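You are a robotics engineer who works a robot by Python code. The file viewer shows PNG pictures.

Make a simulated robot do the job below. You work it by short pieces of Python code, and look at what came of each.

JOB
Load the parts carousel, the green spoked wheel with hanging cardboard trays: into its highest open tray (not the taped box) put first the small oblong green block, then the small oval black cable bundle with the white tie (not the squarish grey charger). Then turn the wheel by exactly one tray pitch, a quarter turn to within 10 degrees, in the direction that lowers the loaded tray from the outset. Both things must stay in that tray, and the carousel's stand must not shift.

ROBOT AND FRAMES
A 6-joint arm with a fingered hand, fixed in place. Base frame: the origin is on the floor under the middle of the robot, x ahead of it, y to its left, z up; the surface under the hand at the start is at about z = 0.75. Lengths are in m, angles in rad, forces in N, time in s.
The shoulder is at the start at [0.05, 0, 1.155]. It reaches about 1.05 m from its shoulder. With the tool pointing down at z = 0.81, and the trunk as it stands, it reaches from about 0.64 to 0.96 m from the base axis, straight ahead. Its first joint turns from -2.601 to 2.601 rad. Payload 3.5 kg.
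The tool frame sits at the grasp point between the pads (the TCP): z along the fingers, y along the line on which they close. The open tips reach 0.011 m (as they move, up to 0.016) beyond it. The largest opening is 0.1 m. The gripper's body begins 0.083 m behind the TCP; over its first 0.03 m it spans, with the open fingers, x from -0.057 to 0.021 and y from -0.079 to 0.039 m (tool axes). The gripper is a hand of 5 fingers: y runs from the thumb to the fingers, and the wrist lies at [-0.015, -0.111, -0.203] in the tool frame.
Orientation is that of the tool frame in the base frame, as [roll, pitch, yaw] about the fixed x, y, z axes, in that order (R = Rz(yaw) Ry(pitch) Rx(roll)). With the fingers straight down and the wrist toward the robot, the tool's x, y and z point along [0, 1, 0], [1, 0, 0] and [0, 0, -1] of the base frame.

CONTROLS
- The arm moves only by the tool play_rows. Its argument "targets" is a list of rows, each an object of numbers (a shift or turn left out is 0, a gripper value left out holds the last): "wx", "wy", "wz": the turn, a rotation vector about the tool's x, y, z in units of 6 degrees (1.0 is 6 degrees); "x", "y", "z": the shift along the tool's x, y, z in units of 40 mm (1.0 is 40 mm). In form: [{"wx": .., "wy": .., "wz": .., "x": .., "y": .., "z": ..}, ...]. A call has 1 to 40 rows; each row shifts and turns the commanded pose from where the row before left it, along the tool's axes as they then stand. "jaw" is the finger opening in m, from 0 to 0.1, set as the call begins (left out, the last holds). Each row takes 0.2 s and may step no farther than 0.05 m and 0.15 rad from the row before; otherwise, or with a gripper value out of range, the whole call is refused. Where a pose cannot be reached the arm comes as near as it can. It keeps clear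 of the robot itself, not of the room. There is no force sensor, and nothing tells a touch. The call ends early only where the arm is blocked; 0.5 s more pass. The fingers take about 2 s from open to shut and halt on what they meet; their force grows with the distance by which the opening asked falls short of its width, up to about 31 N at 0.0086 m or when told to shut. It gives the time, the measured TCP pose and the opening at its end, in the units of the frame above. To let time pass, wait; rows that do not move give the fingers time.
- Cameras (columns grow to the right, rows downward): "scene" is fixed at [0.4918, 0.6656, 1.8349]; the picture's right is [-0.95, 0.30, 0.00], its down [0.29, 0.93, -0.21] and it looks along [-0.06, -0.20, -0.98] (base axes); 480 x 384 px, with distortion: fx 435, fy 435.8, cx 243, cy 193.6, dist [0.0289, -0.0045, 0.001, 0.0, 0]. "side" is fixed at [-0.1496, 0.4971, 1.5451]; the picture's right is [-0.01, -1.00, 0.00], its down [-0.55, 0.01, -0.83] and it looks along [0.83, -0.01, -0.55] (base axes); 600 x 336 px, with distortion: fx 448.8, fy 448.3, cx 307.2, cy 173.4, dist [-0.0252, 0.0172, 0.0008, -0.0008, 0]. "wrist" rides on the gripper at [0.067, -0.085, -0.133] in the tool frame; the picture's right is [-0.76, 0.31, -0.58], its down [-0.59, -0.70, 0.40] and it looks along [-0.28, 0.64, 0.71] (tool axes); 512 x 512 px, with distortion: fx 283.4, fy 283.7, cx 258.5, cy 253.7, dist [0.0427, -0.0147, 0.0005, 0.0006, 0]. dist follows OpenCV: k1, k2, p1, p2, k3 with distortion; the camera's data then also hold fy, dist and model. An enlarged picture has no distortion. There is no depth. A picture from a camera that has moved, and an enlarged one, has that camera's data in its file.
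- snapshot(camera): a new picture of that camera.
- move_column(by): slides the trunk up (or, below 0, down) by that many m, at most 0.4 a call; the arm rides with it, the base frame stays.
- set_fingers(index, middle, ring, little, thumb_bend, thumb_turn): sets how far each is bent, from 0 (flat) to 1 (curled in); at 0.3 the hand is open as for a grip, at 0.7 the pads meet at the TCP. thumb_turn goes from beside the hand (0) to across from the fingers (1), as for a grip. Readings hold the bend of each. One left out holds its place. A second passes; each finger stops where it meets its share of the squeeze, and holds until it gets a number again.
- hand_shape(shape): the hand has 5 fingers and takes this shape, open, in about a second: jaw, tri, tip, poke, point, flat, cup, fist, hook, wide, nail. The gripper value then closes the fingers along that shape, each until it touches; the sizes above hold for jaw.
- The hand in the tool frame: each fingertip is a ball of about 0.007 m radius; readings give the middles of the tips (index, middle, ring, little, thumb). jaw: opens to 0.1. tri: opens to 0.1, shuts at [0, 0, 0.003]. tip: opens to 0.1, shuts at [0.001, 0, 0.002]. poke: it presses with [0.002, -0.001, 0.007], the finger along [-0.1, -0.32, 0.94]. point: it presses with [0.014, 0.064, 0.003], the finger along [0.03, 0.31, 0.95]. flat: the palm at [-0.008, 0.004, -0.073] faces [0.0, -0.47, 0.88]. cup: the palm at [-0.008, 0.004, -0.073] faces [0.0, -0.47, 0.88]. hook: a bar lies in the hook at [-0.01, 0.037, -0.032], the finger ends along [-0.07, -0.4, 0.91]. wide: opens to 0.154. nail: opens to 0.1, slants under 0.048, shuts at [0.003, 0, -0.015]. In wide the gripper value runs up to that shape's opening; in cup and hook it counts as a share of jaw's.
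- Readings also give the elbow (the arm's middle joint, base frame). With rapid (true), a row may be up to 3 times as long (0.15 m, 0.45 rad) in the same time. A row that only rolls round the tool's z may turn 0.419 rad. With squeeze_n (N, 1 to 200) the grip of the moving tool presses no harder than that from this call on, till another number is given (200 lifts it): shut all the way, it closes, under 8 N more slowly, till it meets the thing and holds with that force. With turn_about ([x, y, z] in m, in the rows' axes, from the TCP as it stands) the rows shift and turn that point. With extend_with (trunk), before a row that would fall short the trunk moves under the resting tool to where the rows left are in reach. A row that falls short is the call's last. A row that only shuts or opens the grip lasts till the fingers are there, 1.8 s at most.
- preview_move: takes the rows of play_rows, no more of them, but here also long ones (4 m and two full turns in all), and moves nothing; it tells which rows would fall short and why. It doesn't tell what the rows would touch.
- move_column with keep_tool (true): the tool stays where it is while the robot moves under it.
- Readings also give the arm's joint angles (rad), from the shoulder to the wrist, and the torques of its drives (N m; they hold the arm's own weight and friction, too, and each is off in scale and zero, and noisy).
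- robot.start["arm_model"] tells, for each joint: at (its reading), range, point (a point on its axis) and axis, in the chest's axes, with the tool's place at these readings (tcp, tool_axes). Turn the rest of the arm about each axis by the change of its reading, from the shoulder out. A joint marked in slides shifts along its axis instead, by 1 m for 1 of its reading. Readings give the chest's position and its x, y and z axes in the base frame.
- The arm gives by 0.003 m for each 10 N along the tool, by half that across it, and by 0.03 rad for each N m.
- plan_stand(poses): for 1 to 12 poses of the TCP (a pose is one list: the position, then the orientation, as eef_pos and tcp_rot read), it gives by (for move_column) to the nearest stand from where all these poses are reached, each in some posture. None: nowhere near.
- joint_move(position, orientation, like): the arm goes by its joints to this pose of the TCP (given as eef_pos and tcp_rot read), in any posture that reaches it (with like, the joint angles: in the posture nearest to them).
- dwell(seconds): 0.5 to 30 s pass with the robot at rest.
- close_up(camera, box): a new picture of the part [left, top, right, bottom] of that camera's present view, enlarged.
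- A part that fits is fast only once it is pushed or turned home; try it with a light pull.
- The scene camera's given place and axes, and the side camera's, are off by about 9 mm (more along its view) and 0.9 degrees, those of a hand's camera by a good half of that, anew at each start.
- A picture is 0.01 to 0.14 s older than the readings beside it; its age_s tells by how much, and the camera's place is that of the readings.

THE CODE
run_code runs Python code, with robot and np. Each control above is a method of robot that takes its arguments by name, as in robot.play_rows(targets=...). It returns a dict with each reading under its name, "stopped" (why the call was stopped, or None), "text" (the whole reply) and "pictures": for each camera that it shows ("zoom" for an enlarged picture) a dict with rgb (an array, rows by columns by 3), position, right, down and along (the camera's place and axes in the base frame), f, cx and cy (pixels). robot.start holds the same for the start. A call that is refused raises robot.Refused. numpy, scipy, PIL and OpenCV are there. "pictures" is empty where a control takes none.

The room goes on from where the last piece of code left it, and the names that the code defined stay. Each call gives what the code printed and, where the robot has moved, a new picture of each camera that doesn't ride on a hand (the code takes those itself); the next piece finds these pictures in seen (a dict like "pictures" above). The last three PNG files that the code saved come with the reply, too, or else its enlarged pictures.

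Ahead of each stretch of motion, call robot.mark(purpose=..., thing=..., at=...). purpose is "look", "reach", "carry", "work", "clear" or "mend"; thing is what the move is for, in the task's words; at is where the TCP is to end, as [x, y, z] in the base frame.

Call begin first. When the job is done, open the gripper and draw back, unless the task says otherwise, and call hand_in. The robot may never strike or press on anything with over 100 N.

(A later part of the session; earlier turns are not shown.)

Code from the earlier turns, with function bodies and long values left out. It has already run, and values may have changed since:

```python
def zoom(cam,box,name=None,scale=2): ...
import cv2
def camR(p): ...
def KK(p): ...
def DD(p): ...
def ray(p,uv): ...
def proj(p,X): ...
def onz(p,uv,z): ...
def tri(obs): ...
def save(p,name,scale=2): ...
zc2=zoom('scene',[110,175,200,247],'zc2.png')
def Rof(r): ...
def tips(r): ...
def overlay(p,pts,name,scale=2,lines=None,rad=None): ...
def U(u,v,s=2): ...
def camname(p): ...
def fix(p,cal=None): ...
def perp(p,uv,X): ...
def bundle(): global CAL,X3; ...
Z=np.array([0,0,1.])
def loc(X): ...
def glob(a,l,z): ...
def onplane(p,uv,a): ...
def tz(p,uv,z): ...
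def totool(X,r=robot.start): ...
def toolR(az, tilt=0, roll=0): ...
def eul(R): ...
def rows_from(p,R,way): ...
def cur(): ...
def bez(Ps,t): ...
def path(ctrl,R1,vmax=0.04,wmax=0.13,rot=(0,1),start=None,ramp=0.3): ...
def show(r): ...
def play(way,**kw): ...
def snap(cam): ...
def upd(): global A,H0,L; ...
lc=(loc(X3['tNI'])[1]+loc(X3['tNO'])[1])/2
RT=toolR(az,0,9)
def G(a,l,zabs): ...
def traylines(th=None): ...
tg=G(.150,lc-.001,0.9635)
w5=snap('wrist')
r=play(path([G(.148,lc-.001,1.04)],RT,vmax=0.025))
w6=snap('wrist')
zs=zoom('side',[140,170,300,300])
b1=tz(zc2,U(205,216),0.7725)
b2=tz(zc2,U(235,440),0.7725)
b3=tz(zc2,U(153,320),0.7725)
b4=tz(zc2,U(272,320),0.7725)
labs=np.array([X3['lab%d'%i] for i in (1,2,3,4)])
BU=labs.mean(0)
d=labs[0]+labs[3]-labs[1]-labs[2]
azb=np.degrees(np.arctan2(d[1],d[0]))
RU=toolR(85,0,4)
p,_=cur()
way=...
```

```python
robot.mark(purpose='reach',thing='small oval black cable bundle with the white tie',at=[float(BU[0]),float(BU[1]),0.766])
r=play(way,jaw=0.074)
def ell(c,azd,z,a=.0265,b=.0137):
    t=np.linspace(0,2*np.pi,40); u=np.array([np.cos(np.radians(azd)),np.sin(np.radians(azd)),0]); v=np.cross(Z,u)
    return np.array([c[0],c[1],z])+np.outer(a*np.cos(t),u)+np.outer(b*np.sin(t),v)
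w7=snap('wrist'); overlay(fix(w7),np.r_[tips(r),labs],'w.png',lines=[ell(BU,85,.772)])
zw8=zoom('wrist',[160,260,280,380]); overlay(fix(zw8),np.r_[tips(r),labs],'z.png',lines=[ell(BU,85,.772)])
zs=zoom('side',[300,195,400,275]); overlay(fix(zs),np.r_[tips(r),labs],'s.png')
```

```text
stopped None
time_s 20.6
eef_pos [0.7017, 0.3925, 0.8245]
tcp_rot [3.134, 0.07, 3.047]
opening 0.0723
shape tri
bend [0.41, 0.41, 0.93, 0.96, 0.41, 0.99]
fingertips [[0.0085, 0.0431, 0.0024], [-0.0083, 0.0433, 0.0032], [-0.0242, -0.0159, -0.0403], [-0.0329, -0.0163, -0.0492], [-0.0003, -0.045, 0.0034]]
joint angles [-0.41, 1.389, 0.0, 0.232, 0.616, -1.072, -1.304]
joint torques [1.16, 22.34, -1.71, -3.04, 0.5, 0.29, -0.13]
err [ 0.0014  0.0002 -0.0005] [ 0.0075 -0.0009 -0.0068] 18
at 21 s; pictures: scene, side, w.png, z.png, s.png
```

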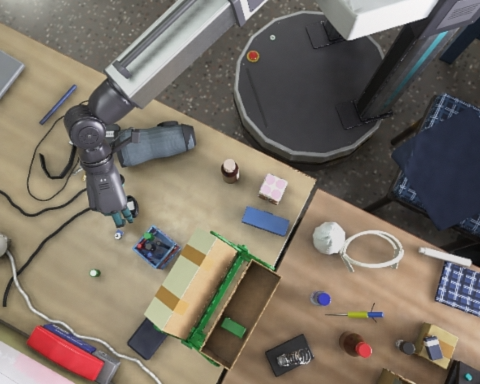

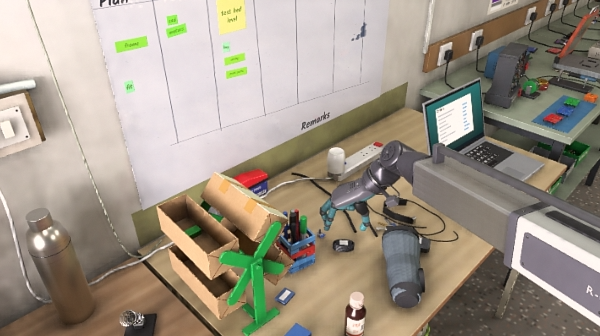

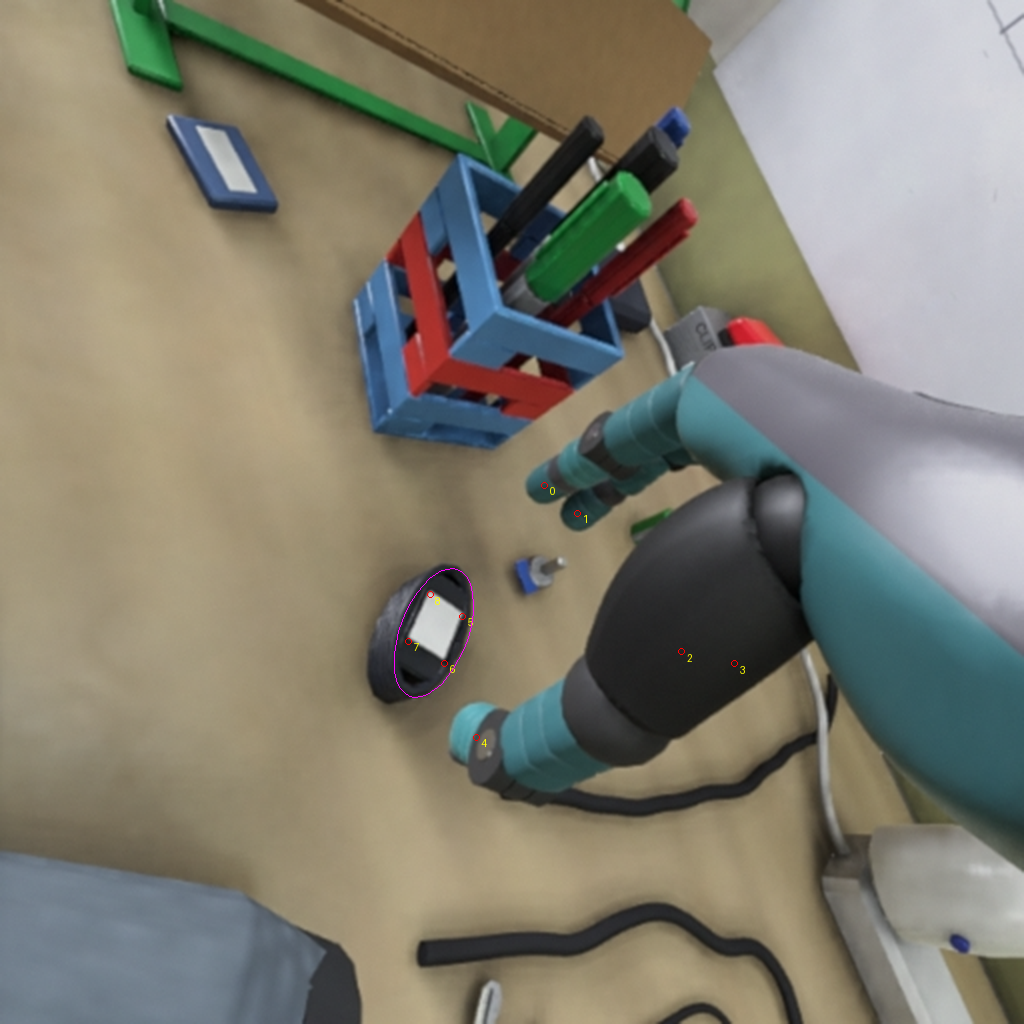

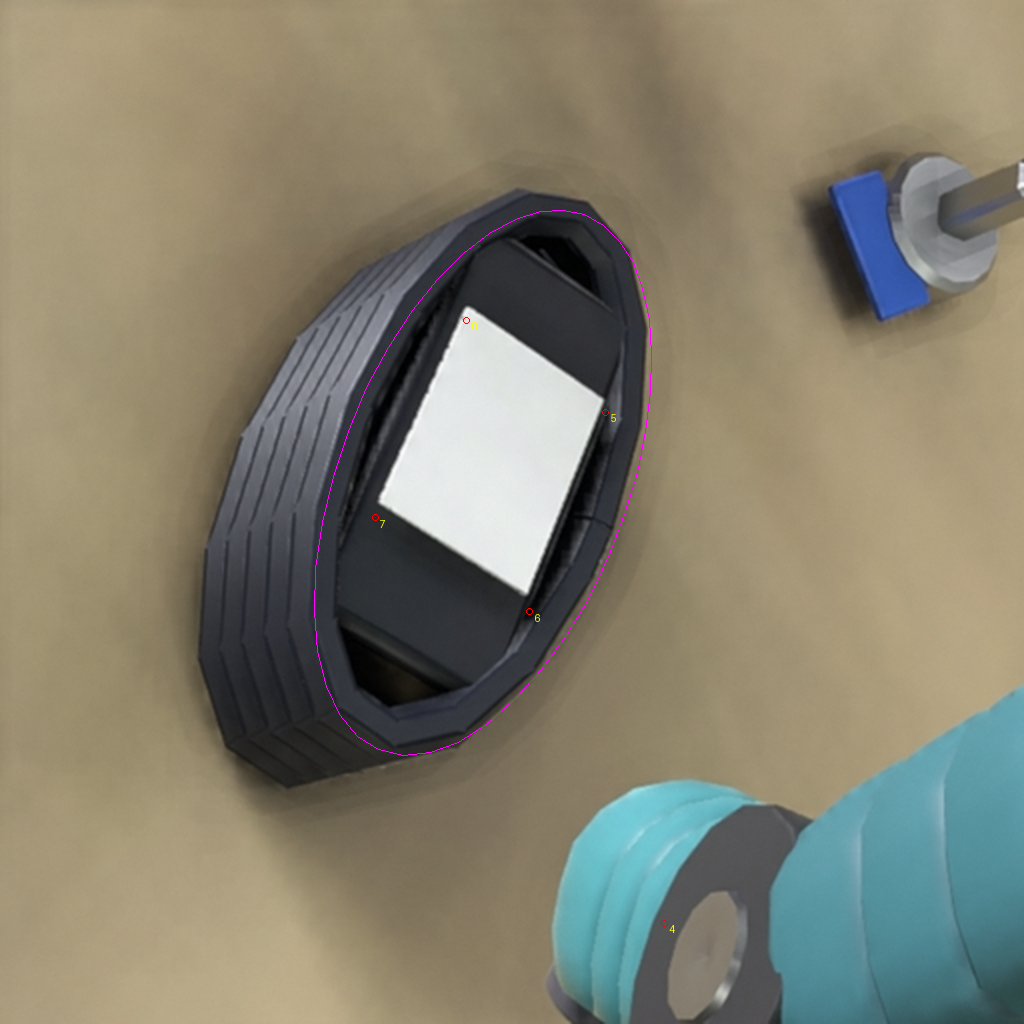

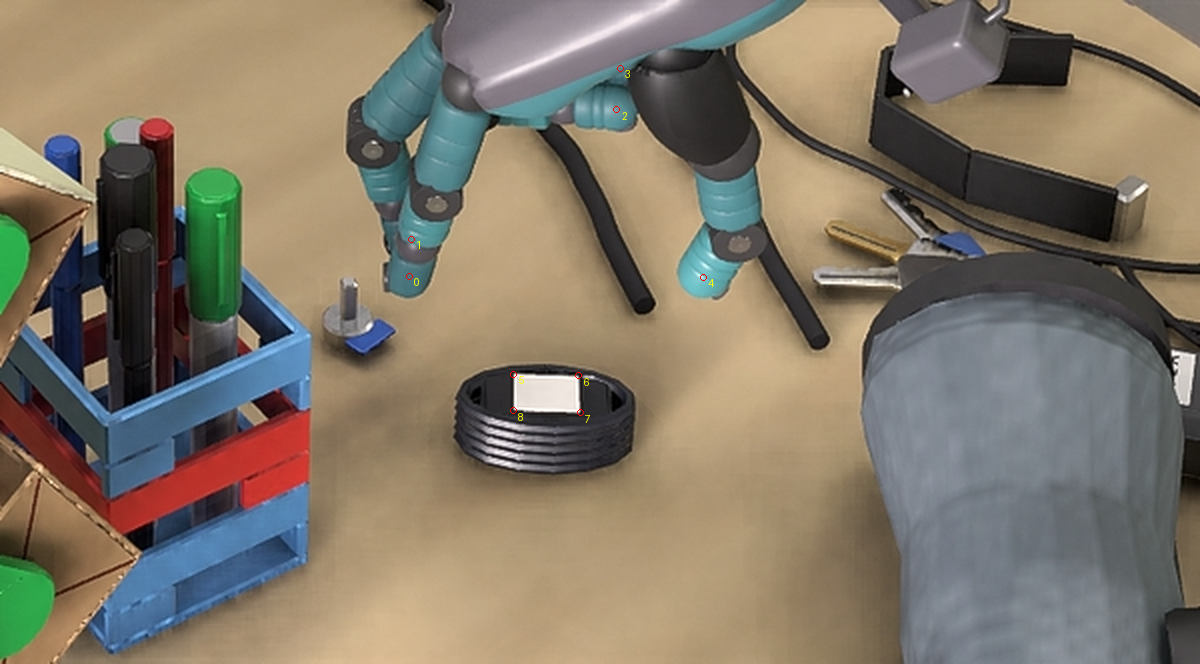

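```python
c=np.mean([tz(zw8,U(*uv),0.7722) for uv in [(603,401),(526,596),(378,500),(466,306)]],0); print(c)
tgt=np.array([(c[0]+BU[0])/2,(c[1]+BU[1])/2+0.0005,0.7660]); RU=toolR(86,0,3)
r=play(path([tgt],RU,vmax=0.016))
zw9=zoom('wrist',[200,225,340,385]); overlay(fix(zw9),np.r_[tips(r),labs],'z.png',lines=[ell(BU,86,.772)])
zs=zoom('side',[305,215,385,275]); overlay(fix(zs),np.r_[tips(r),labs],'s.png')
zc=zoom('scene',[95,175,165,240]); overlay(fix(zc),np.r_[tips(r),labs],'c.png')
```

```text
[0.6997 0.3934 0.7722]
stopped None
time_s 22.1
eef_pos [0.6994, 0.3952, 0.7645]
tcp_rot [3.142, 0.052, 3.074]
opening 0.0723
shape tri
bend [0.41, 0.41, 0.93, 0.96, 0.41, 0.99]
fingertips [[0.0085, 0.0431, 0.0024], [-0.0083, 0.0433, 0.0032], [-0.0242, -0.0159, -0.0403], [-0.0329, -0.0163, -0.0492], [-0.0003, -0.045, 0.0034]]
joint angles [-0.412, 1.312, 0.0, 0.25, 0.642, -1.038, -1.367]
joint torques [2.16, 21.31, -1.76, -4.82, 0.56, 0.24, -0.18]
err [-0.0006  0.0018 -0.0015] [-0.0004  0.0004  0.0022] 5
at 22 s; pictures: scene, side, z.png, s.png, c.png
```

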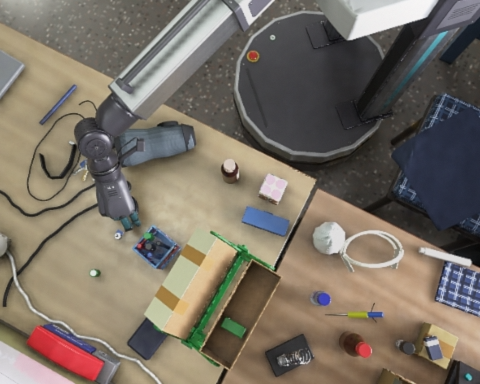

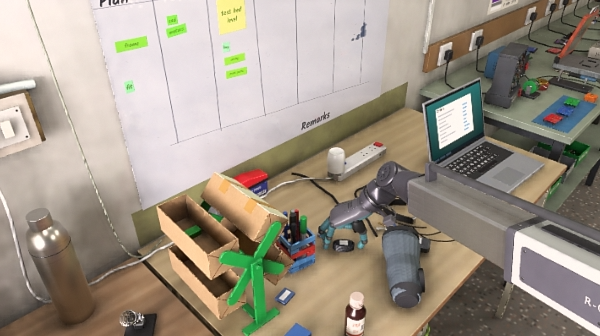

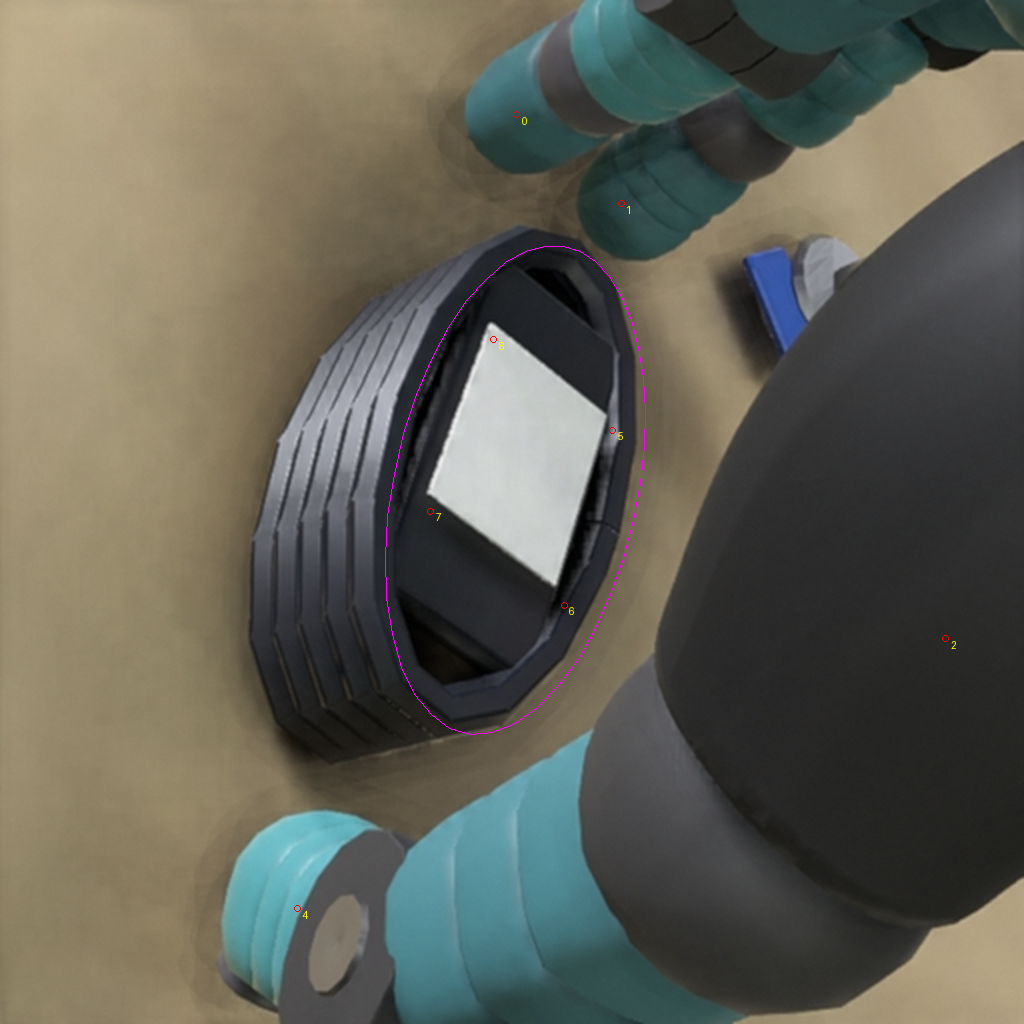

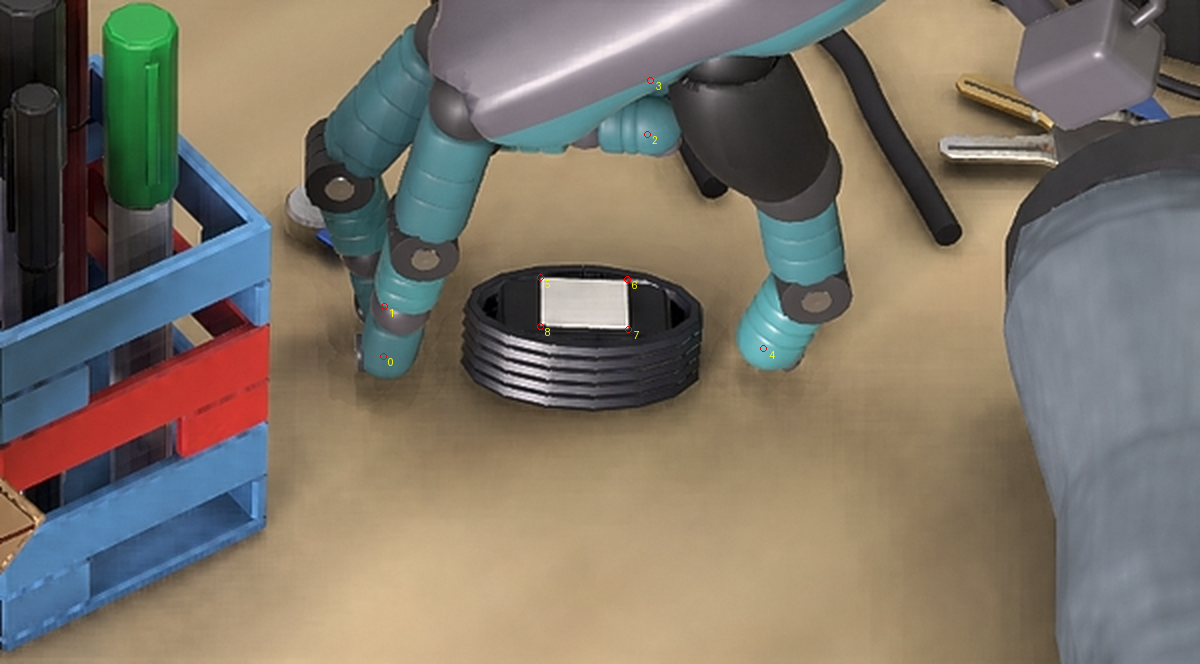

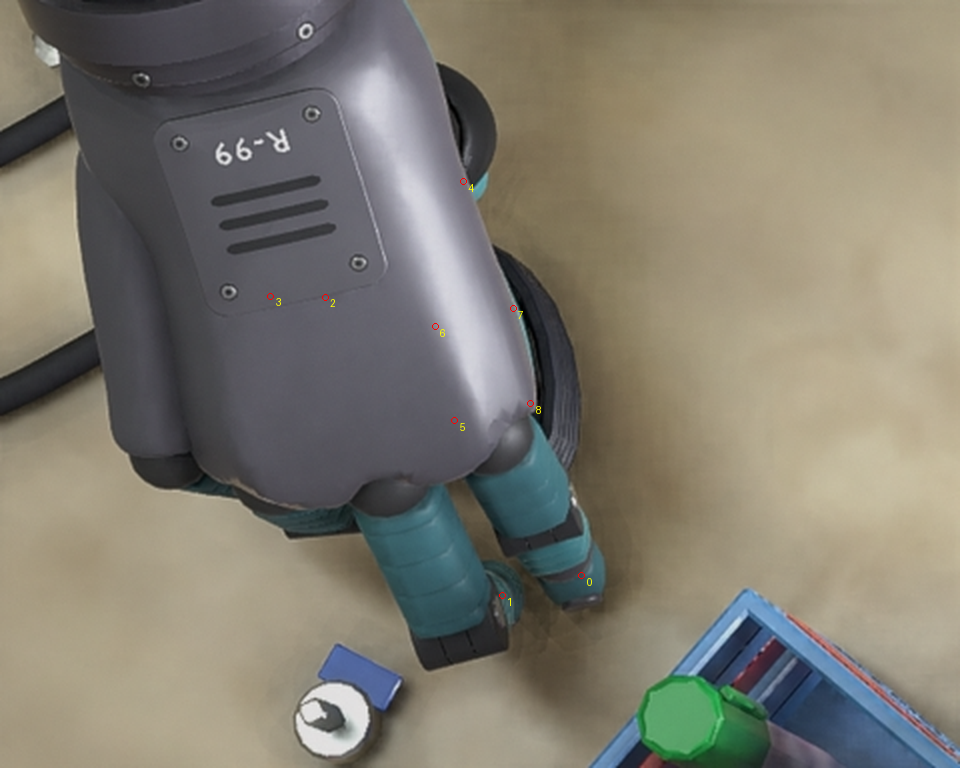

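```python
r=robot.play_rows(targets=[{}],jaw=0.0,squeeze_n=8); show(r)
zw9=zoom('wrist',[200,225,340,385]); overlay(fix(zw9),np.r_[tips(r),labs],'z.png',lines=[ell(BU,86,.772)])
zs=zoom('side',[305,215,385,275]); overlay(fix(zs),np.r_[tips(r),labs],'s.png')
```

```text
stopped None
time_s 23.4
eef_pos [0.7, 0.3949, 0.7651]
tcp_rot [3.142, 0.052, 3.074]
opening 0.055
shape tri
bend [0.51, 0.52, 0.93, 0.96, 0.44, 1.0]
fingertips [[0.0092, 0.0306, 0.0036], [-0.0084, 0.0299, 0.0038], [-0.0242, -0.0159, -0.0403], [-0.0329, -0.0163, -0.0492], [0.0, -0.0402, 0.0024]]
joint angles [-0.41, 1.312, 0.0, 0.25, 0.642, -1.038, -1.367]
joint torques [0.97, 21.89, -1.56, -4.75, 0.51, 0.18, -0.11]
at 23 s; pictures: scene, side, z.png, s.png
```

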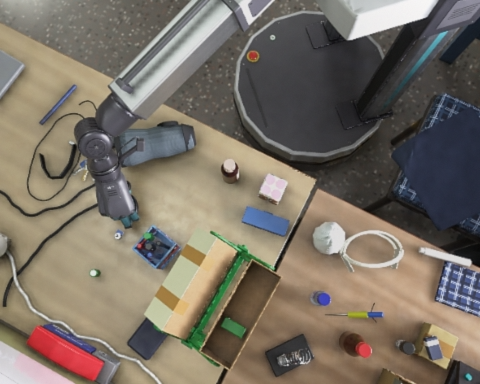

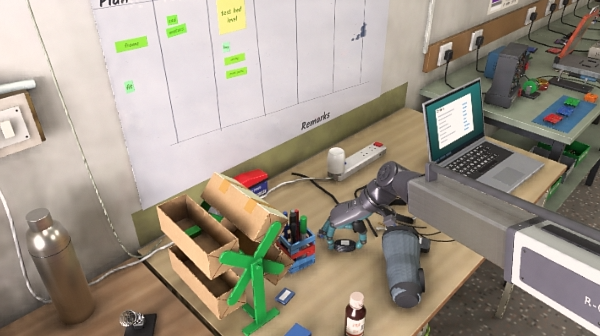

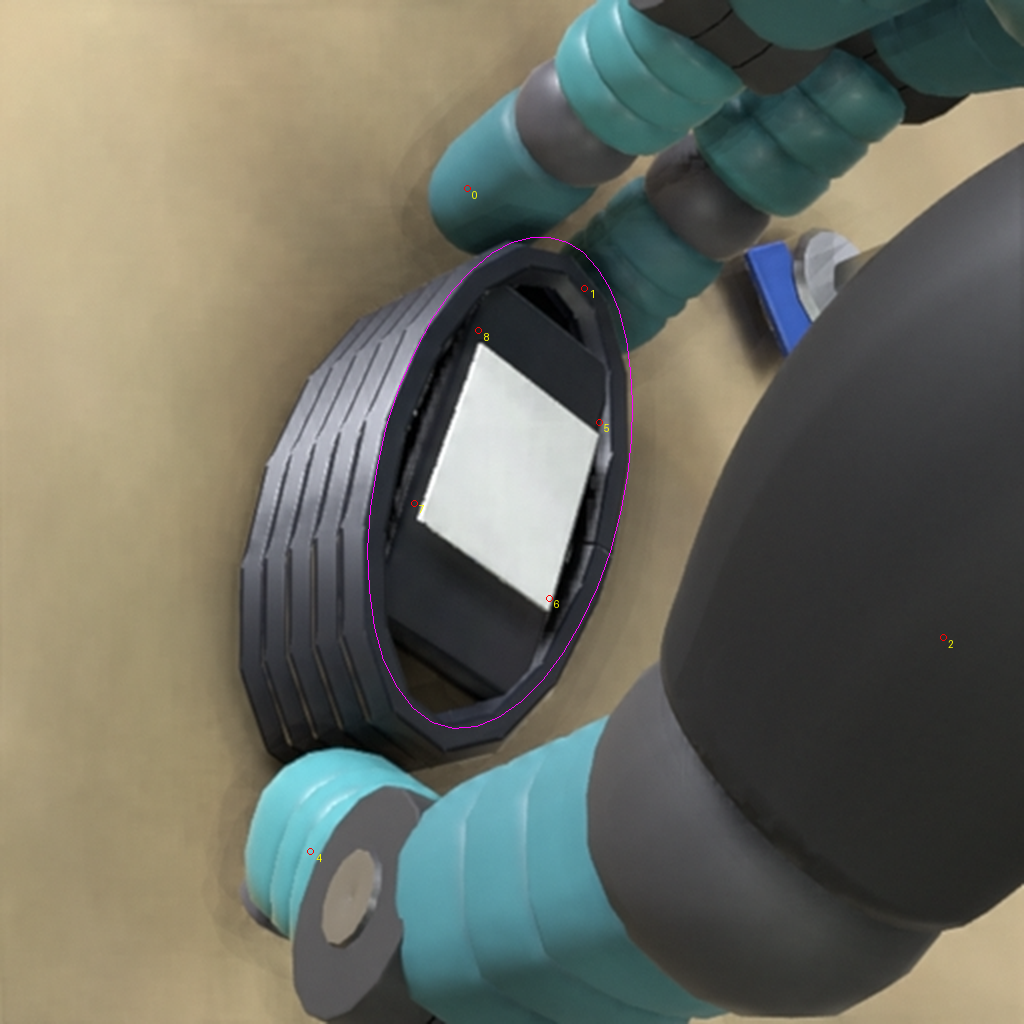

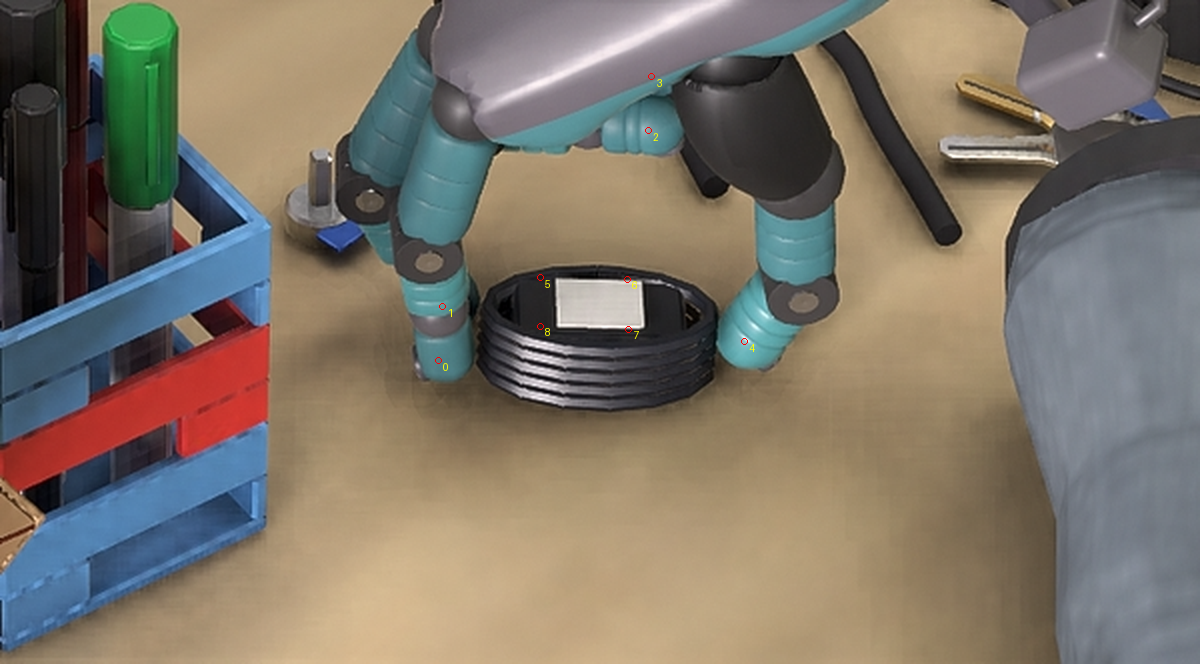

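```python
zc=zoom('scene',[190,250,300,375]); overlay(fix(zc),None,'c.png',lines=traylines())
im=zc['rgb'].astype(int); m=((im[...,1]>im[...,0]+25)&(im[...,1]>im[...,2]+15)).astype(np.uint8)
n,lab,st,cen=cv2.connectedComponentsWithStats(m)
for i in range(1,n):
    if st[i,4]>200:
        ys,xs=np.nonzero(lab==i); pts=np.array([loc(tz(zc,(x,y),0.955)) for x,y in list(zip(xs,ys))[::7]]); print(st[i],pts.min(0),pts.max(0))
p,_=cur()
way=path([p+[0,-.003,.30],np.array([0.68,0.43,1.19]),G(.091,lc,1.17),G(.091,lc-.001,1.03)],RT,vmax=0.04,rot=(.25,.85),ramp=.3)
for q,_ in way: print(q,loc(q)[:2])
print(robot.preview_move(targets=rows_from(*cur(),way))['text'])
```

```text
[    0     0   332   358 11272] [ 0.0063 -0.0402  0.0337] [0.223  0.0744 0.0337]
[ 166  208   76   63 2418] [0.137  0.0393 0.0337] [0.1572 0.0834 0.0337]
[0.7    0.3948 0.774 ] [ 0.0487 -0.2952]
[0.6999 0.3948 0.7889] [ 0.0487 -0.2952]
[0.6998 0.3948 0.8098] [ 0.0486 -0.295 ]
[0.6994 0.3953 0.8367] [ 0.0486 -0.2944]
[0.6985 0.3965 0.8696] [ 0.0487 -0.2929]
[0.6966 0.3993 0.9078] [ 0.0492 -0.2896]
[0.6933 0.4041 0.9469] [ 0.05   -0.2838]
[0.6882 0.4116 0.9854] [ 0.0512 -0.2748]
[0.6805 0.4228 1.0224] [ 0.0531 -0.2613]
[0.6695 0.4388 1.0568] [ 0.0556 -0.2421]
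[0.6548 0.46   1.0866] [ 0.059  -0.2165]
[0.6364 0.4862 1.1098] [ 0.0629 -0.1848]
[0.6155 0.5159 1.1251] [ 0.0673 -0.1487]
[0.593  0.5475 1.1326] [ 0.0719 -0.1102]
[0.5701 0.5796 1.1327] [ 0.0765 -0.071 ]
[0.5475 0.6112 1.1257] [ 0.0809 -0.0324]
[0.5266 0.6401 1.1116] [0.0848 0.003 ]
[0.5109 0.662  1.0929] [0.0878 0.0298]
[0.5007 0.676  1.0724] [0.0897 0.047 ]
[0.4956 0.683  1.0535] [0.0906 0.0557]
[0.4938 0.6855 1.0389] [0.0909 0.0587]
[0.4936 0.6858 1.03  ] [0.091  0.0591]
every row is in reach
fingertips at the last pose, as now bent (base frame): [[0.509, 0.712, 1.024], [0.52, 0.698, 1.027], [0.492, 0.661, 1.073], [0.497, 0.656, 1.083], [0.463, 0.658, 1.027]]
at 23 s; pictures: scene, side, c.png
```

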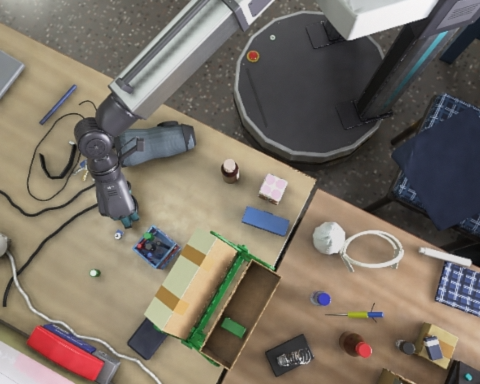

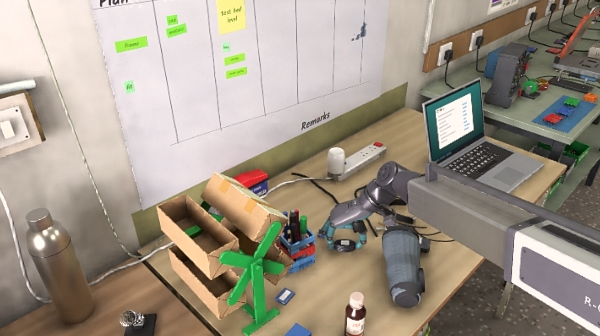

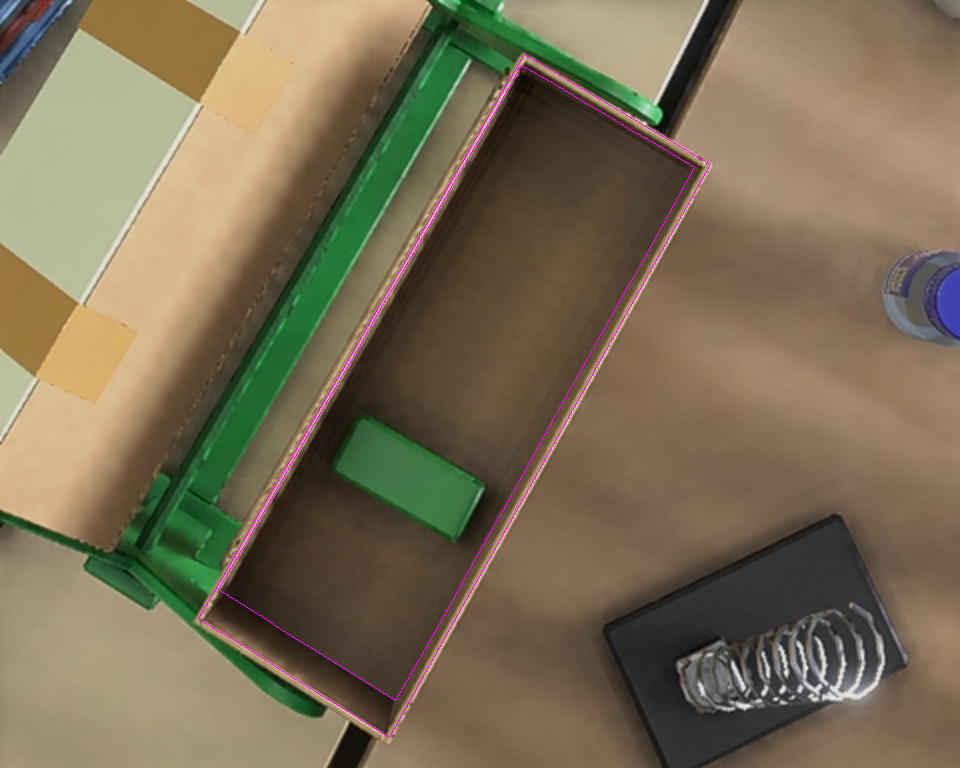

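```python
robot.mark(purpose='carry',thing='small oval black cable bundle with the white tie',at=[float(x) for x in G(.091,lc,0.963)])
r=play(way)
w8=snap('wrist'); overlay(fix(w8),tips(r),'w.png',lines=traylines())
zs=zoom('side',[140,160,280,280]); overlay(fix(zs),tips(r),'s.png',lines=traylines())
print([loc(t) for t in tips(r)])
```

```text
stopped None
time_s 28.2
eef_pos [0.4925, 0.6838, 1.0296]
tcp_rot [-3.14, 0.162, 2.317]
opening 0.0478
shape tri
bend [0.51, 0.51, 1.0, 1.0, 0.49, 1.0]
fingertips [[0.0083, 0.0297, 0.0044], [-0.0097, 0.0307, 0.0033], [-0.0227, -0.0186, -0.0551], [-0.0318, -0.0172, -0.0638], [0.0002, -0.0367, 0.0031]]
joint angles [-1.058, 1.681, 0.0, 0.236, -0.349, -1.11, 0.323]
joint torques [1.16, 23.4, -1.88, 3.14, -0.21, 0.63, -0.13]
err [-0.0011 -0.002  -0.0004] [-0.0047 -0.0022  0.0103] 22
[array([0.1184, 0.0661, 0.1026]), array([0.1196, 0.0485, 0.1065]), array([0.0705, 0.0446, 0.1664]), array([0.072 , 0.0371, 0.1764]), array([0.0521, 0.0576, 0.1052])]
at 28 s; pictures: scene, side, w.png, s.png
```

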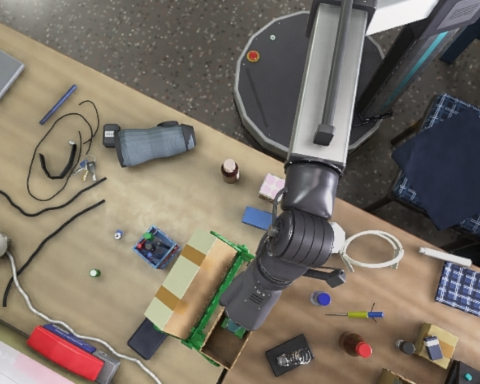

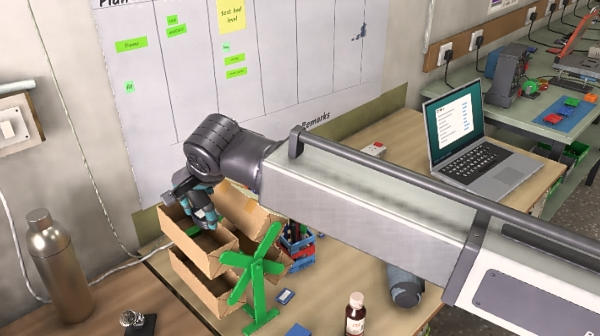

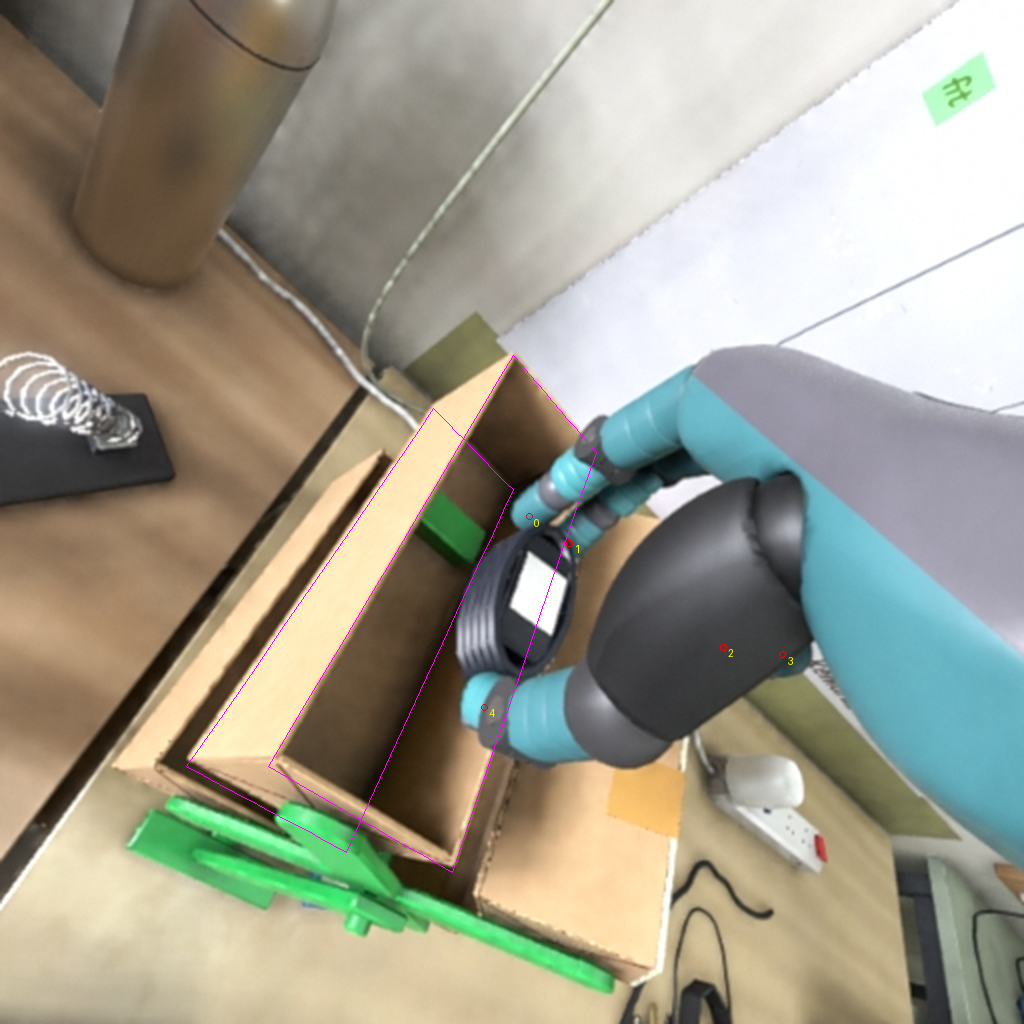

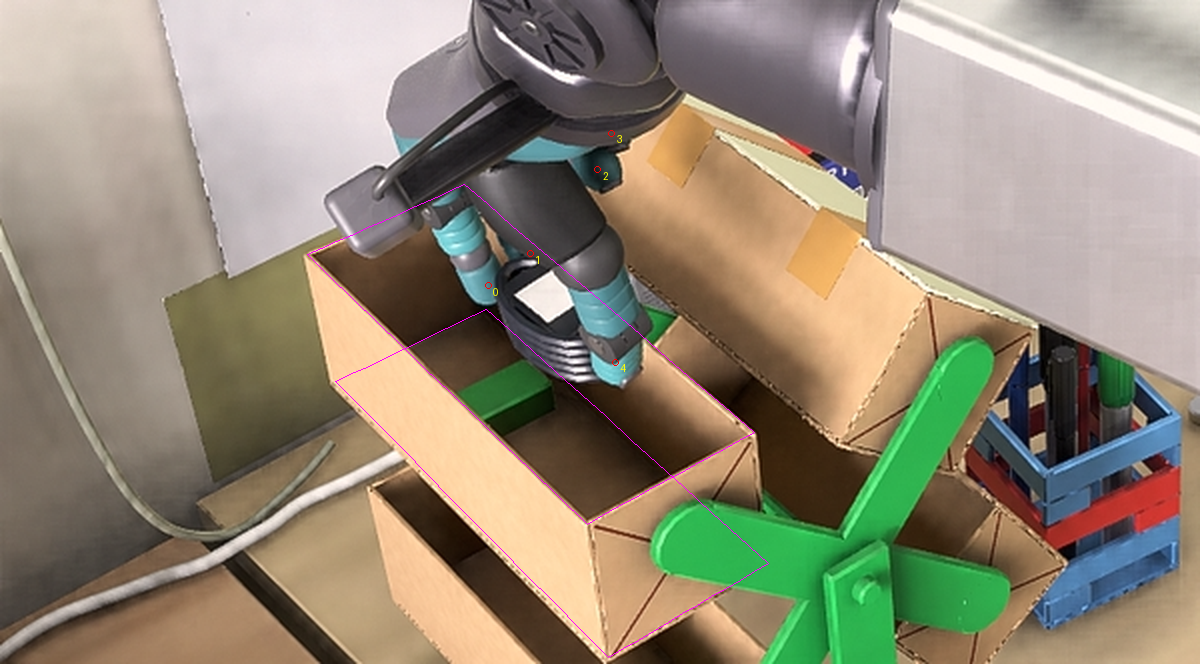

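```python
r=play(path([G(.0915,lc+.0003,0.9625)],RT,vmax=0.016))
w9=snap('wrist'); overlay(fix(w9),tips(r),'w.png',lines=traylines())
zs=zoom('side',[150,180,270,285]); overlay(fix(zs),tips(r),'s.png',lines=traylines())
print([loc(t) for t in tips(r)])
```

```text
stopped None
time_s 29.8
eef_pos [0.4911, 0.6879, 0.9635]
tcp_rot [3.142, 0.153, 2.301]
opening 0.0478
shape tri
bend [0.51, 0.51, 1.0, 1.0, 0.49, 1.0]
fingertips [[0.0083, 0.0297, 0.0044], [-0.0097, 0.0307, 0.0033], [-0.0227, -0.0186, -0.0551], [-0.0318, -0.0172, -0.0638], [0.0002, -0.0367, 0.0031]]
joint angles [-1.061, 1.587, 0.0, 0.236, -0.374, -1.03, 0.384]
joint torques [0.85, 22.93, -1.77, 1.29, -0.2, 0.64, -0.05]
err [-0.002   0.0008  0.001 ] [ 0.0028  0.003  -0.0055] 6
[array([0.1203, 0.0697, 0.0366]), array([0.1212, 0.052 , 0.0404]), array([0.0719, 0.0484, 0.1001]), array([0.0733, 0.0407, 0.1101]), array([0.0538, 0.0622, 0.0391])]
at 30 s; pictures: scene, side, w.png, s.png
```

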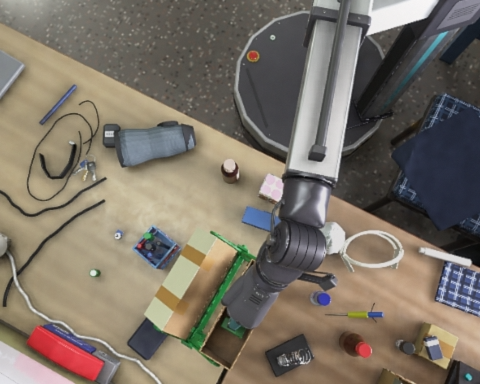

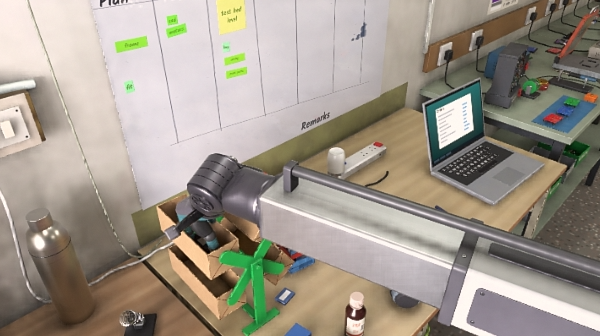

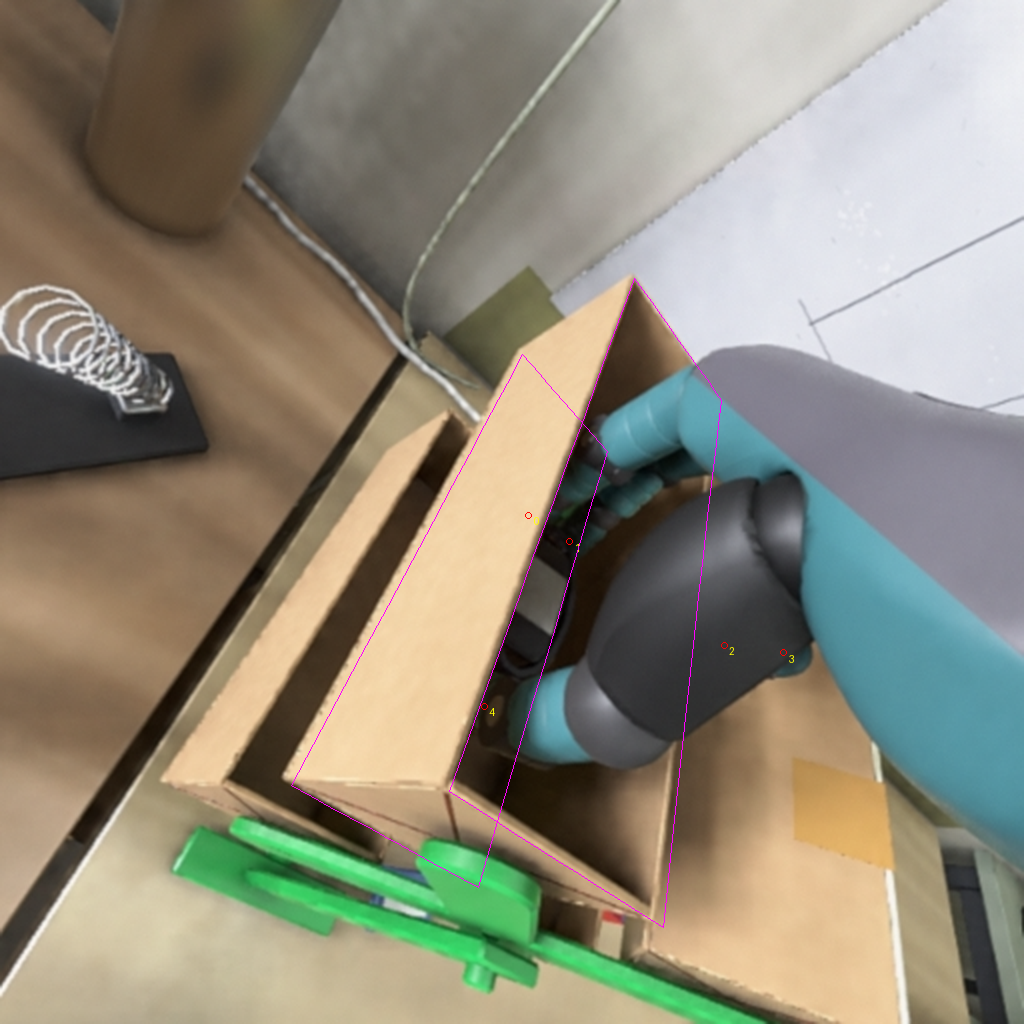

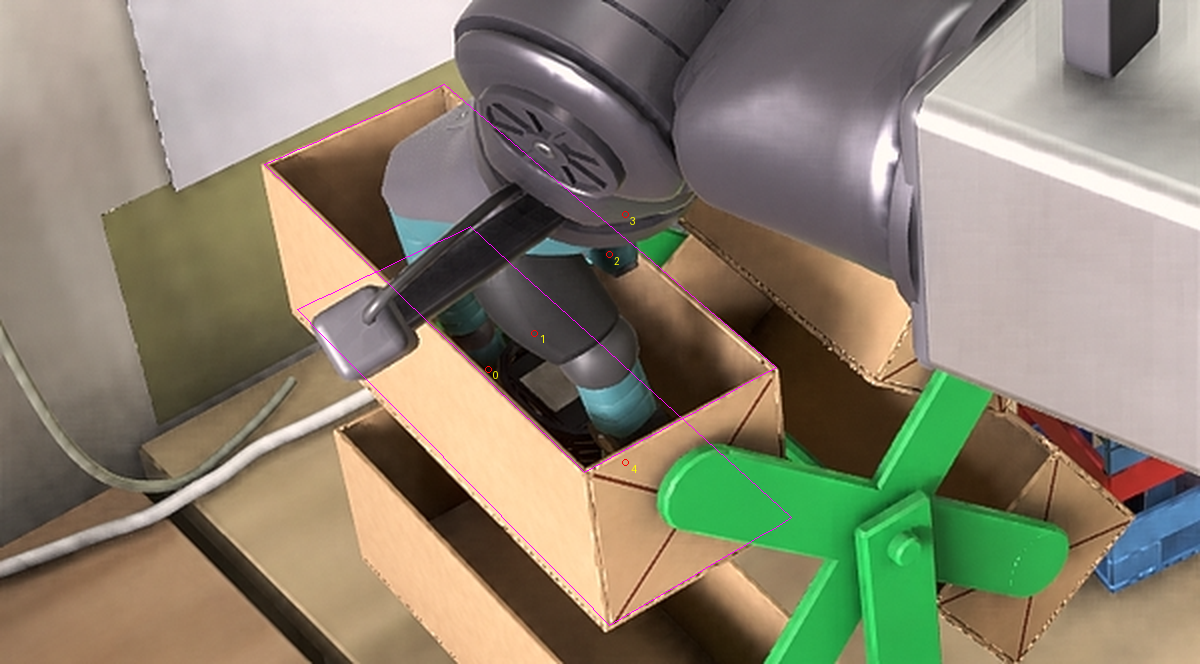

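```python
robot.mark(purpose='clear',thing='small oval black cable bundle with the white tie',at=[float(x) for x in G(.091,lc,1.045)])
r=robot.play_rows(targets=[{}],jaw=0.065); show(r)
r=play(path([G(.091,lc+.001,1.045)],RT,vmax=0.022))
w10=snap('wrist'); overlay(fix(w10),tips(r),'w.png',lines=traylines())
zs=zoom('side',[140,170,300,300]); overlay(fix(zs),tips(r),'s.png',lines=traylines())
```

```text
stopped None
time_s 31.3
eef_pos [0.4914, 0.6892, 0.963]
tcp_rot [-3.14, 0.153, 2.301]
opening 0.0676
shape tri
bend [0.43, 0.44, 0.95, 0.98, 0.43, 1.0]
fingertips [[0.0089, 0.0395, 0.0041], [-0.0091, 0.0389, 0.0043], [-0.0229, -0.0164, -0.0424], [-0.0332, -0.0168, -0.0505], [-0.0001, -0.0411, 0.0029]]
joint angles [-1.061, 1.587, 0.0, 0.236, -0.374, -1.03, 0.382]
joint torques [1.01, 22.74, -1.9, 1.43, -0.24, 0.66, -0.1]
stopped None
time_s 32.6
eef_pos [0.4927, 0.6863, 1.0453]
tcp_rot [-3.14, 0.157, 2.308]
opening 0.0664
shape tri
bend [0.44, 0.44, 0.94, 0.96, 0.43, 1.0]
fingertips [[0.0085, 0.0399, 0.0041], [-0.0091, 0.0389, 0.0043], [-0.0239, -0.0177, -0.0407], [-0.0337, -0.0168, -0.0489], [-0.0001, -0.0411, 0.0029]]
joint angles [-1.058, 1.702, 0.0, 0.239, -0.346, -1.131, 0.325]
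joint torques [1.87, 23.26, -1.98, 4.48, -0.15, 0.59, -0.17]
err [ 0.0004 -0.001   0.0003] [-0.001   0.0012  0.0013] 5
at 33 s; pictures: scene, side, w.png, s.png
```

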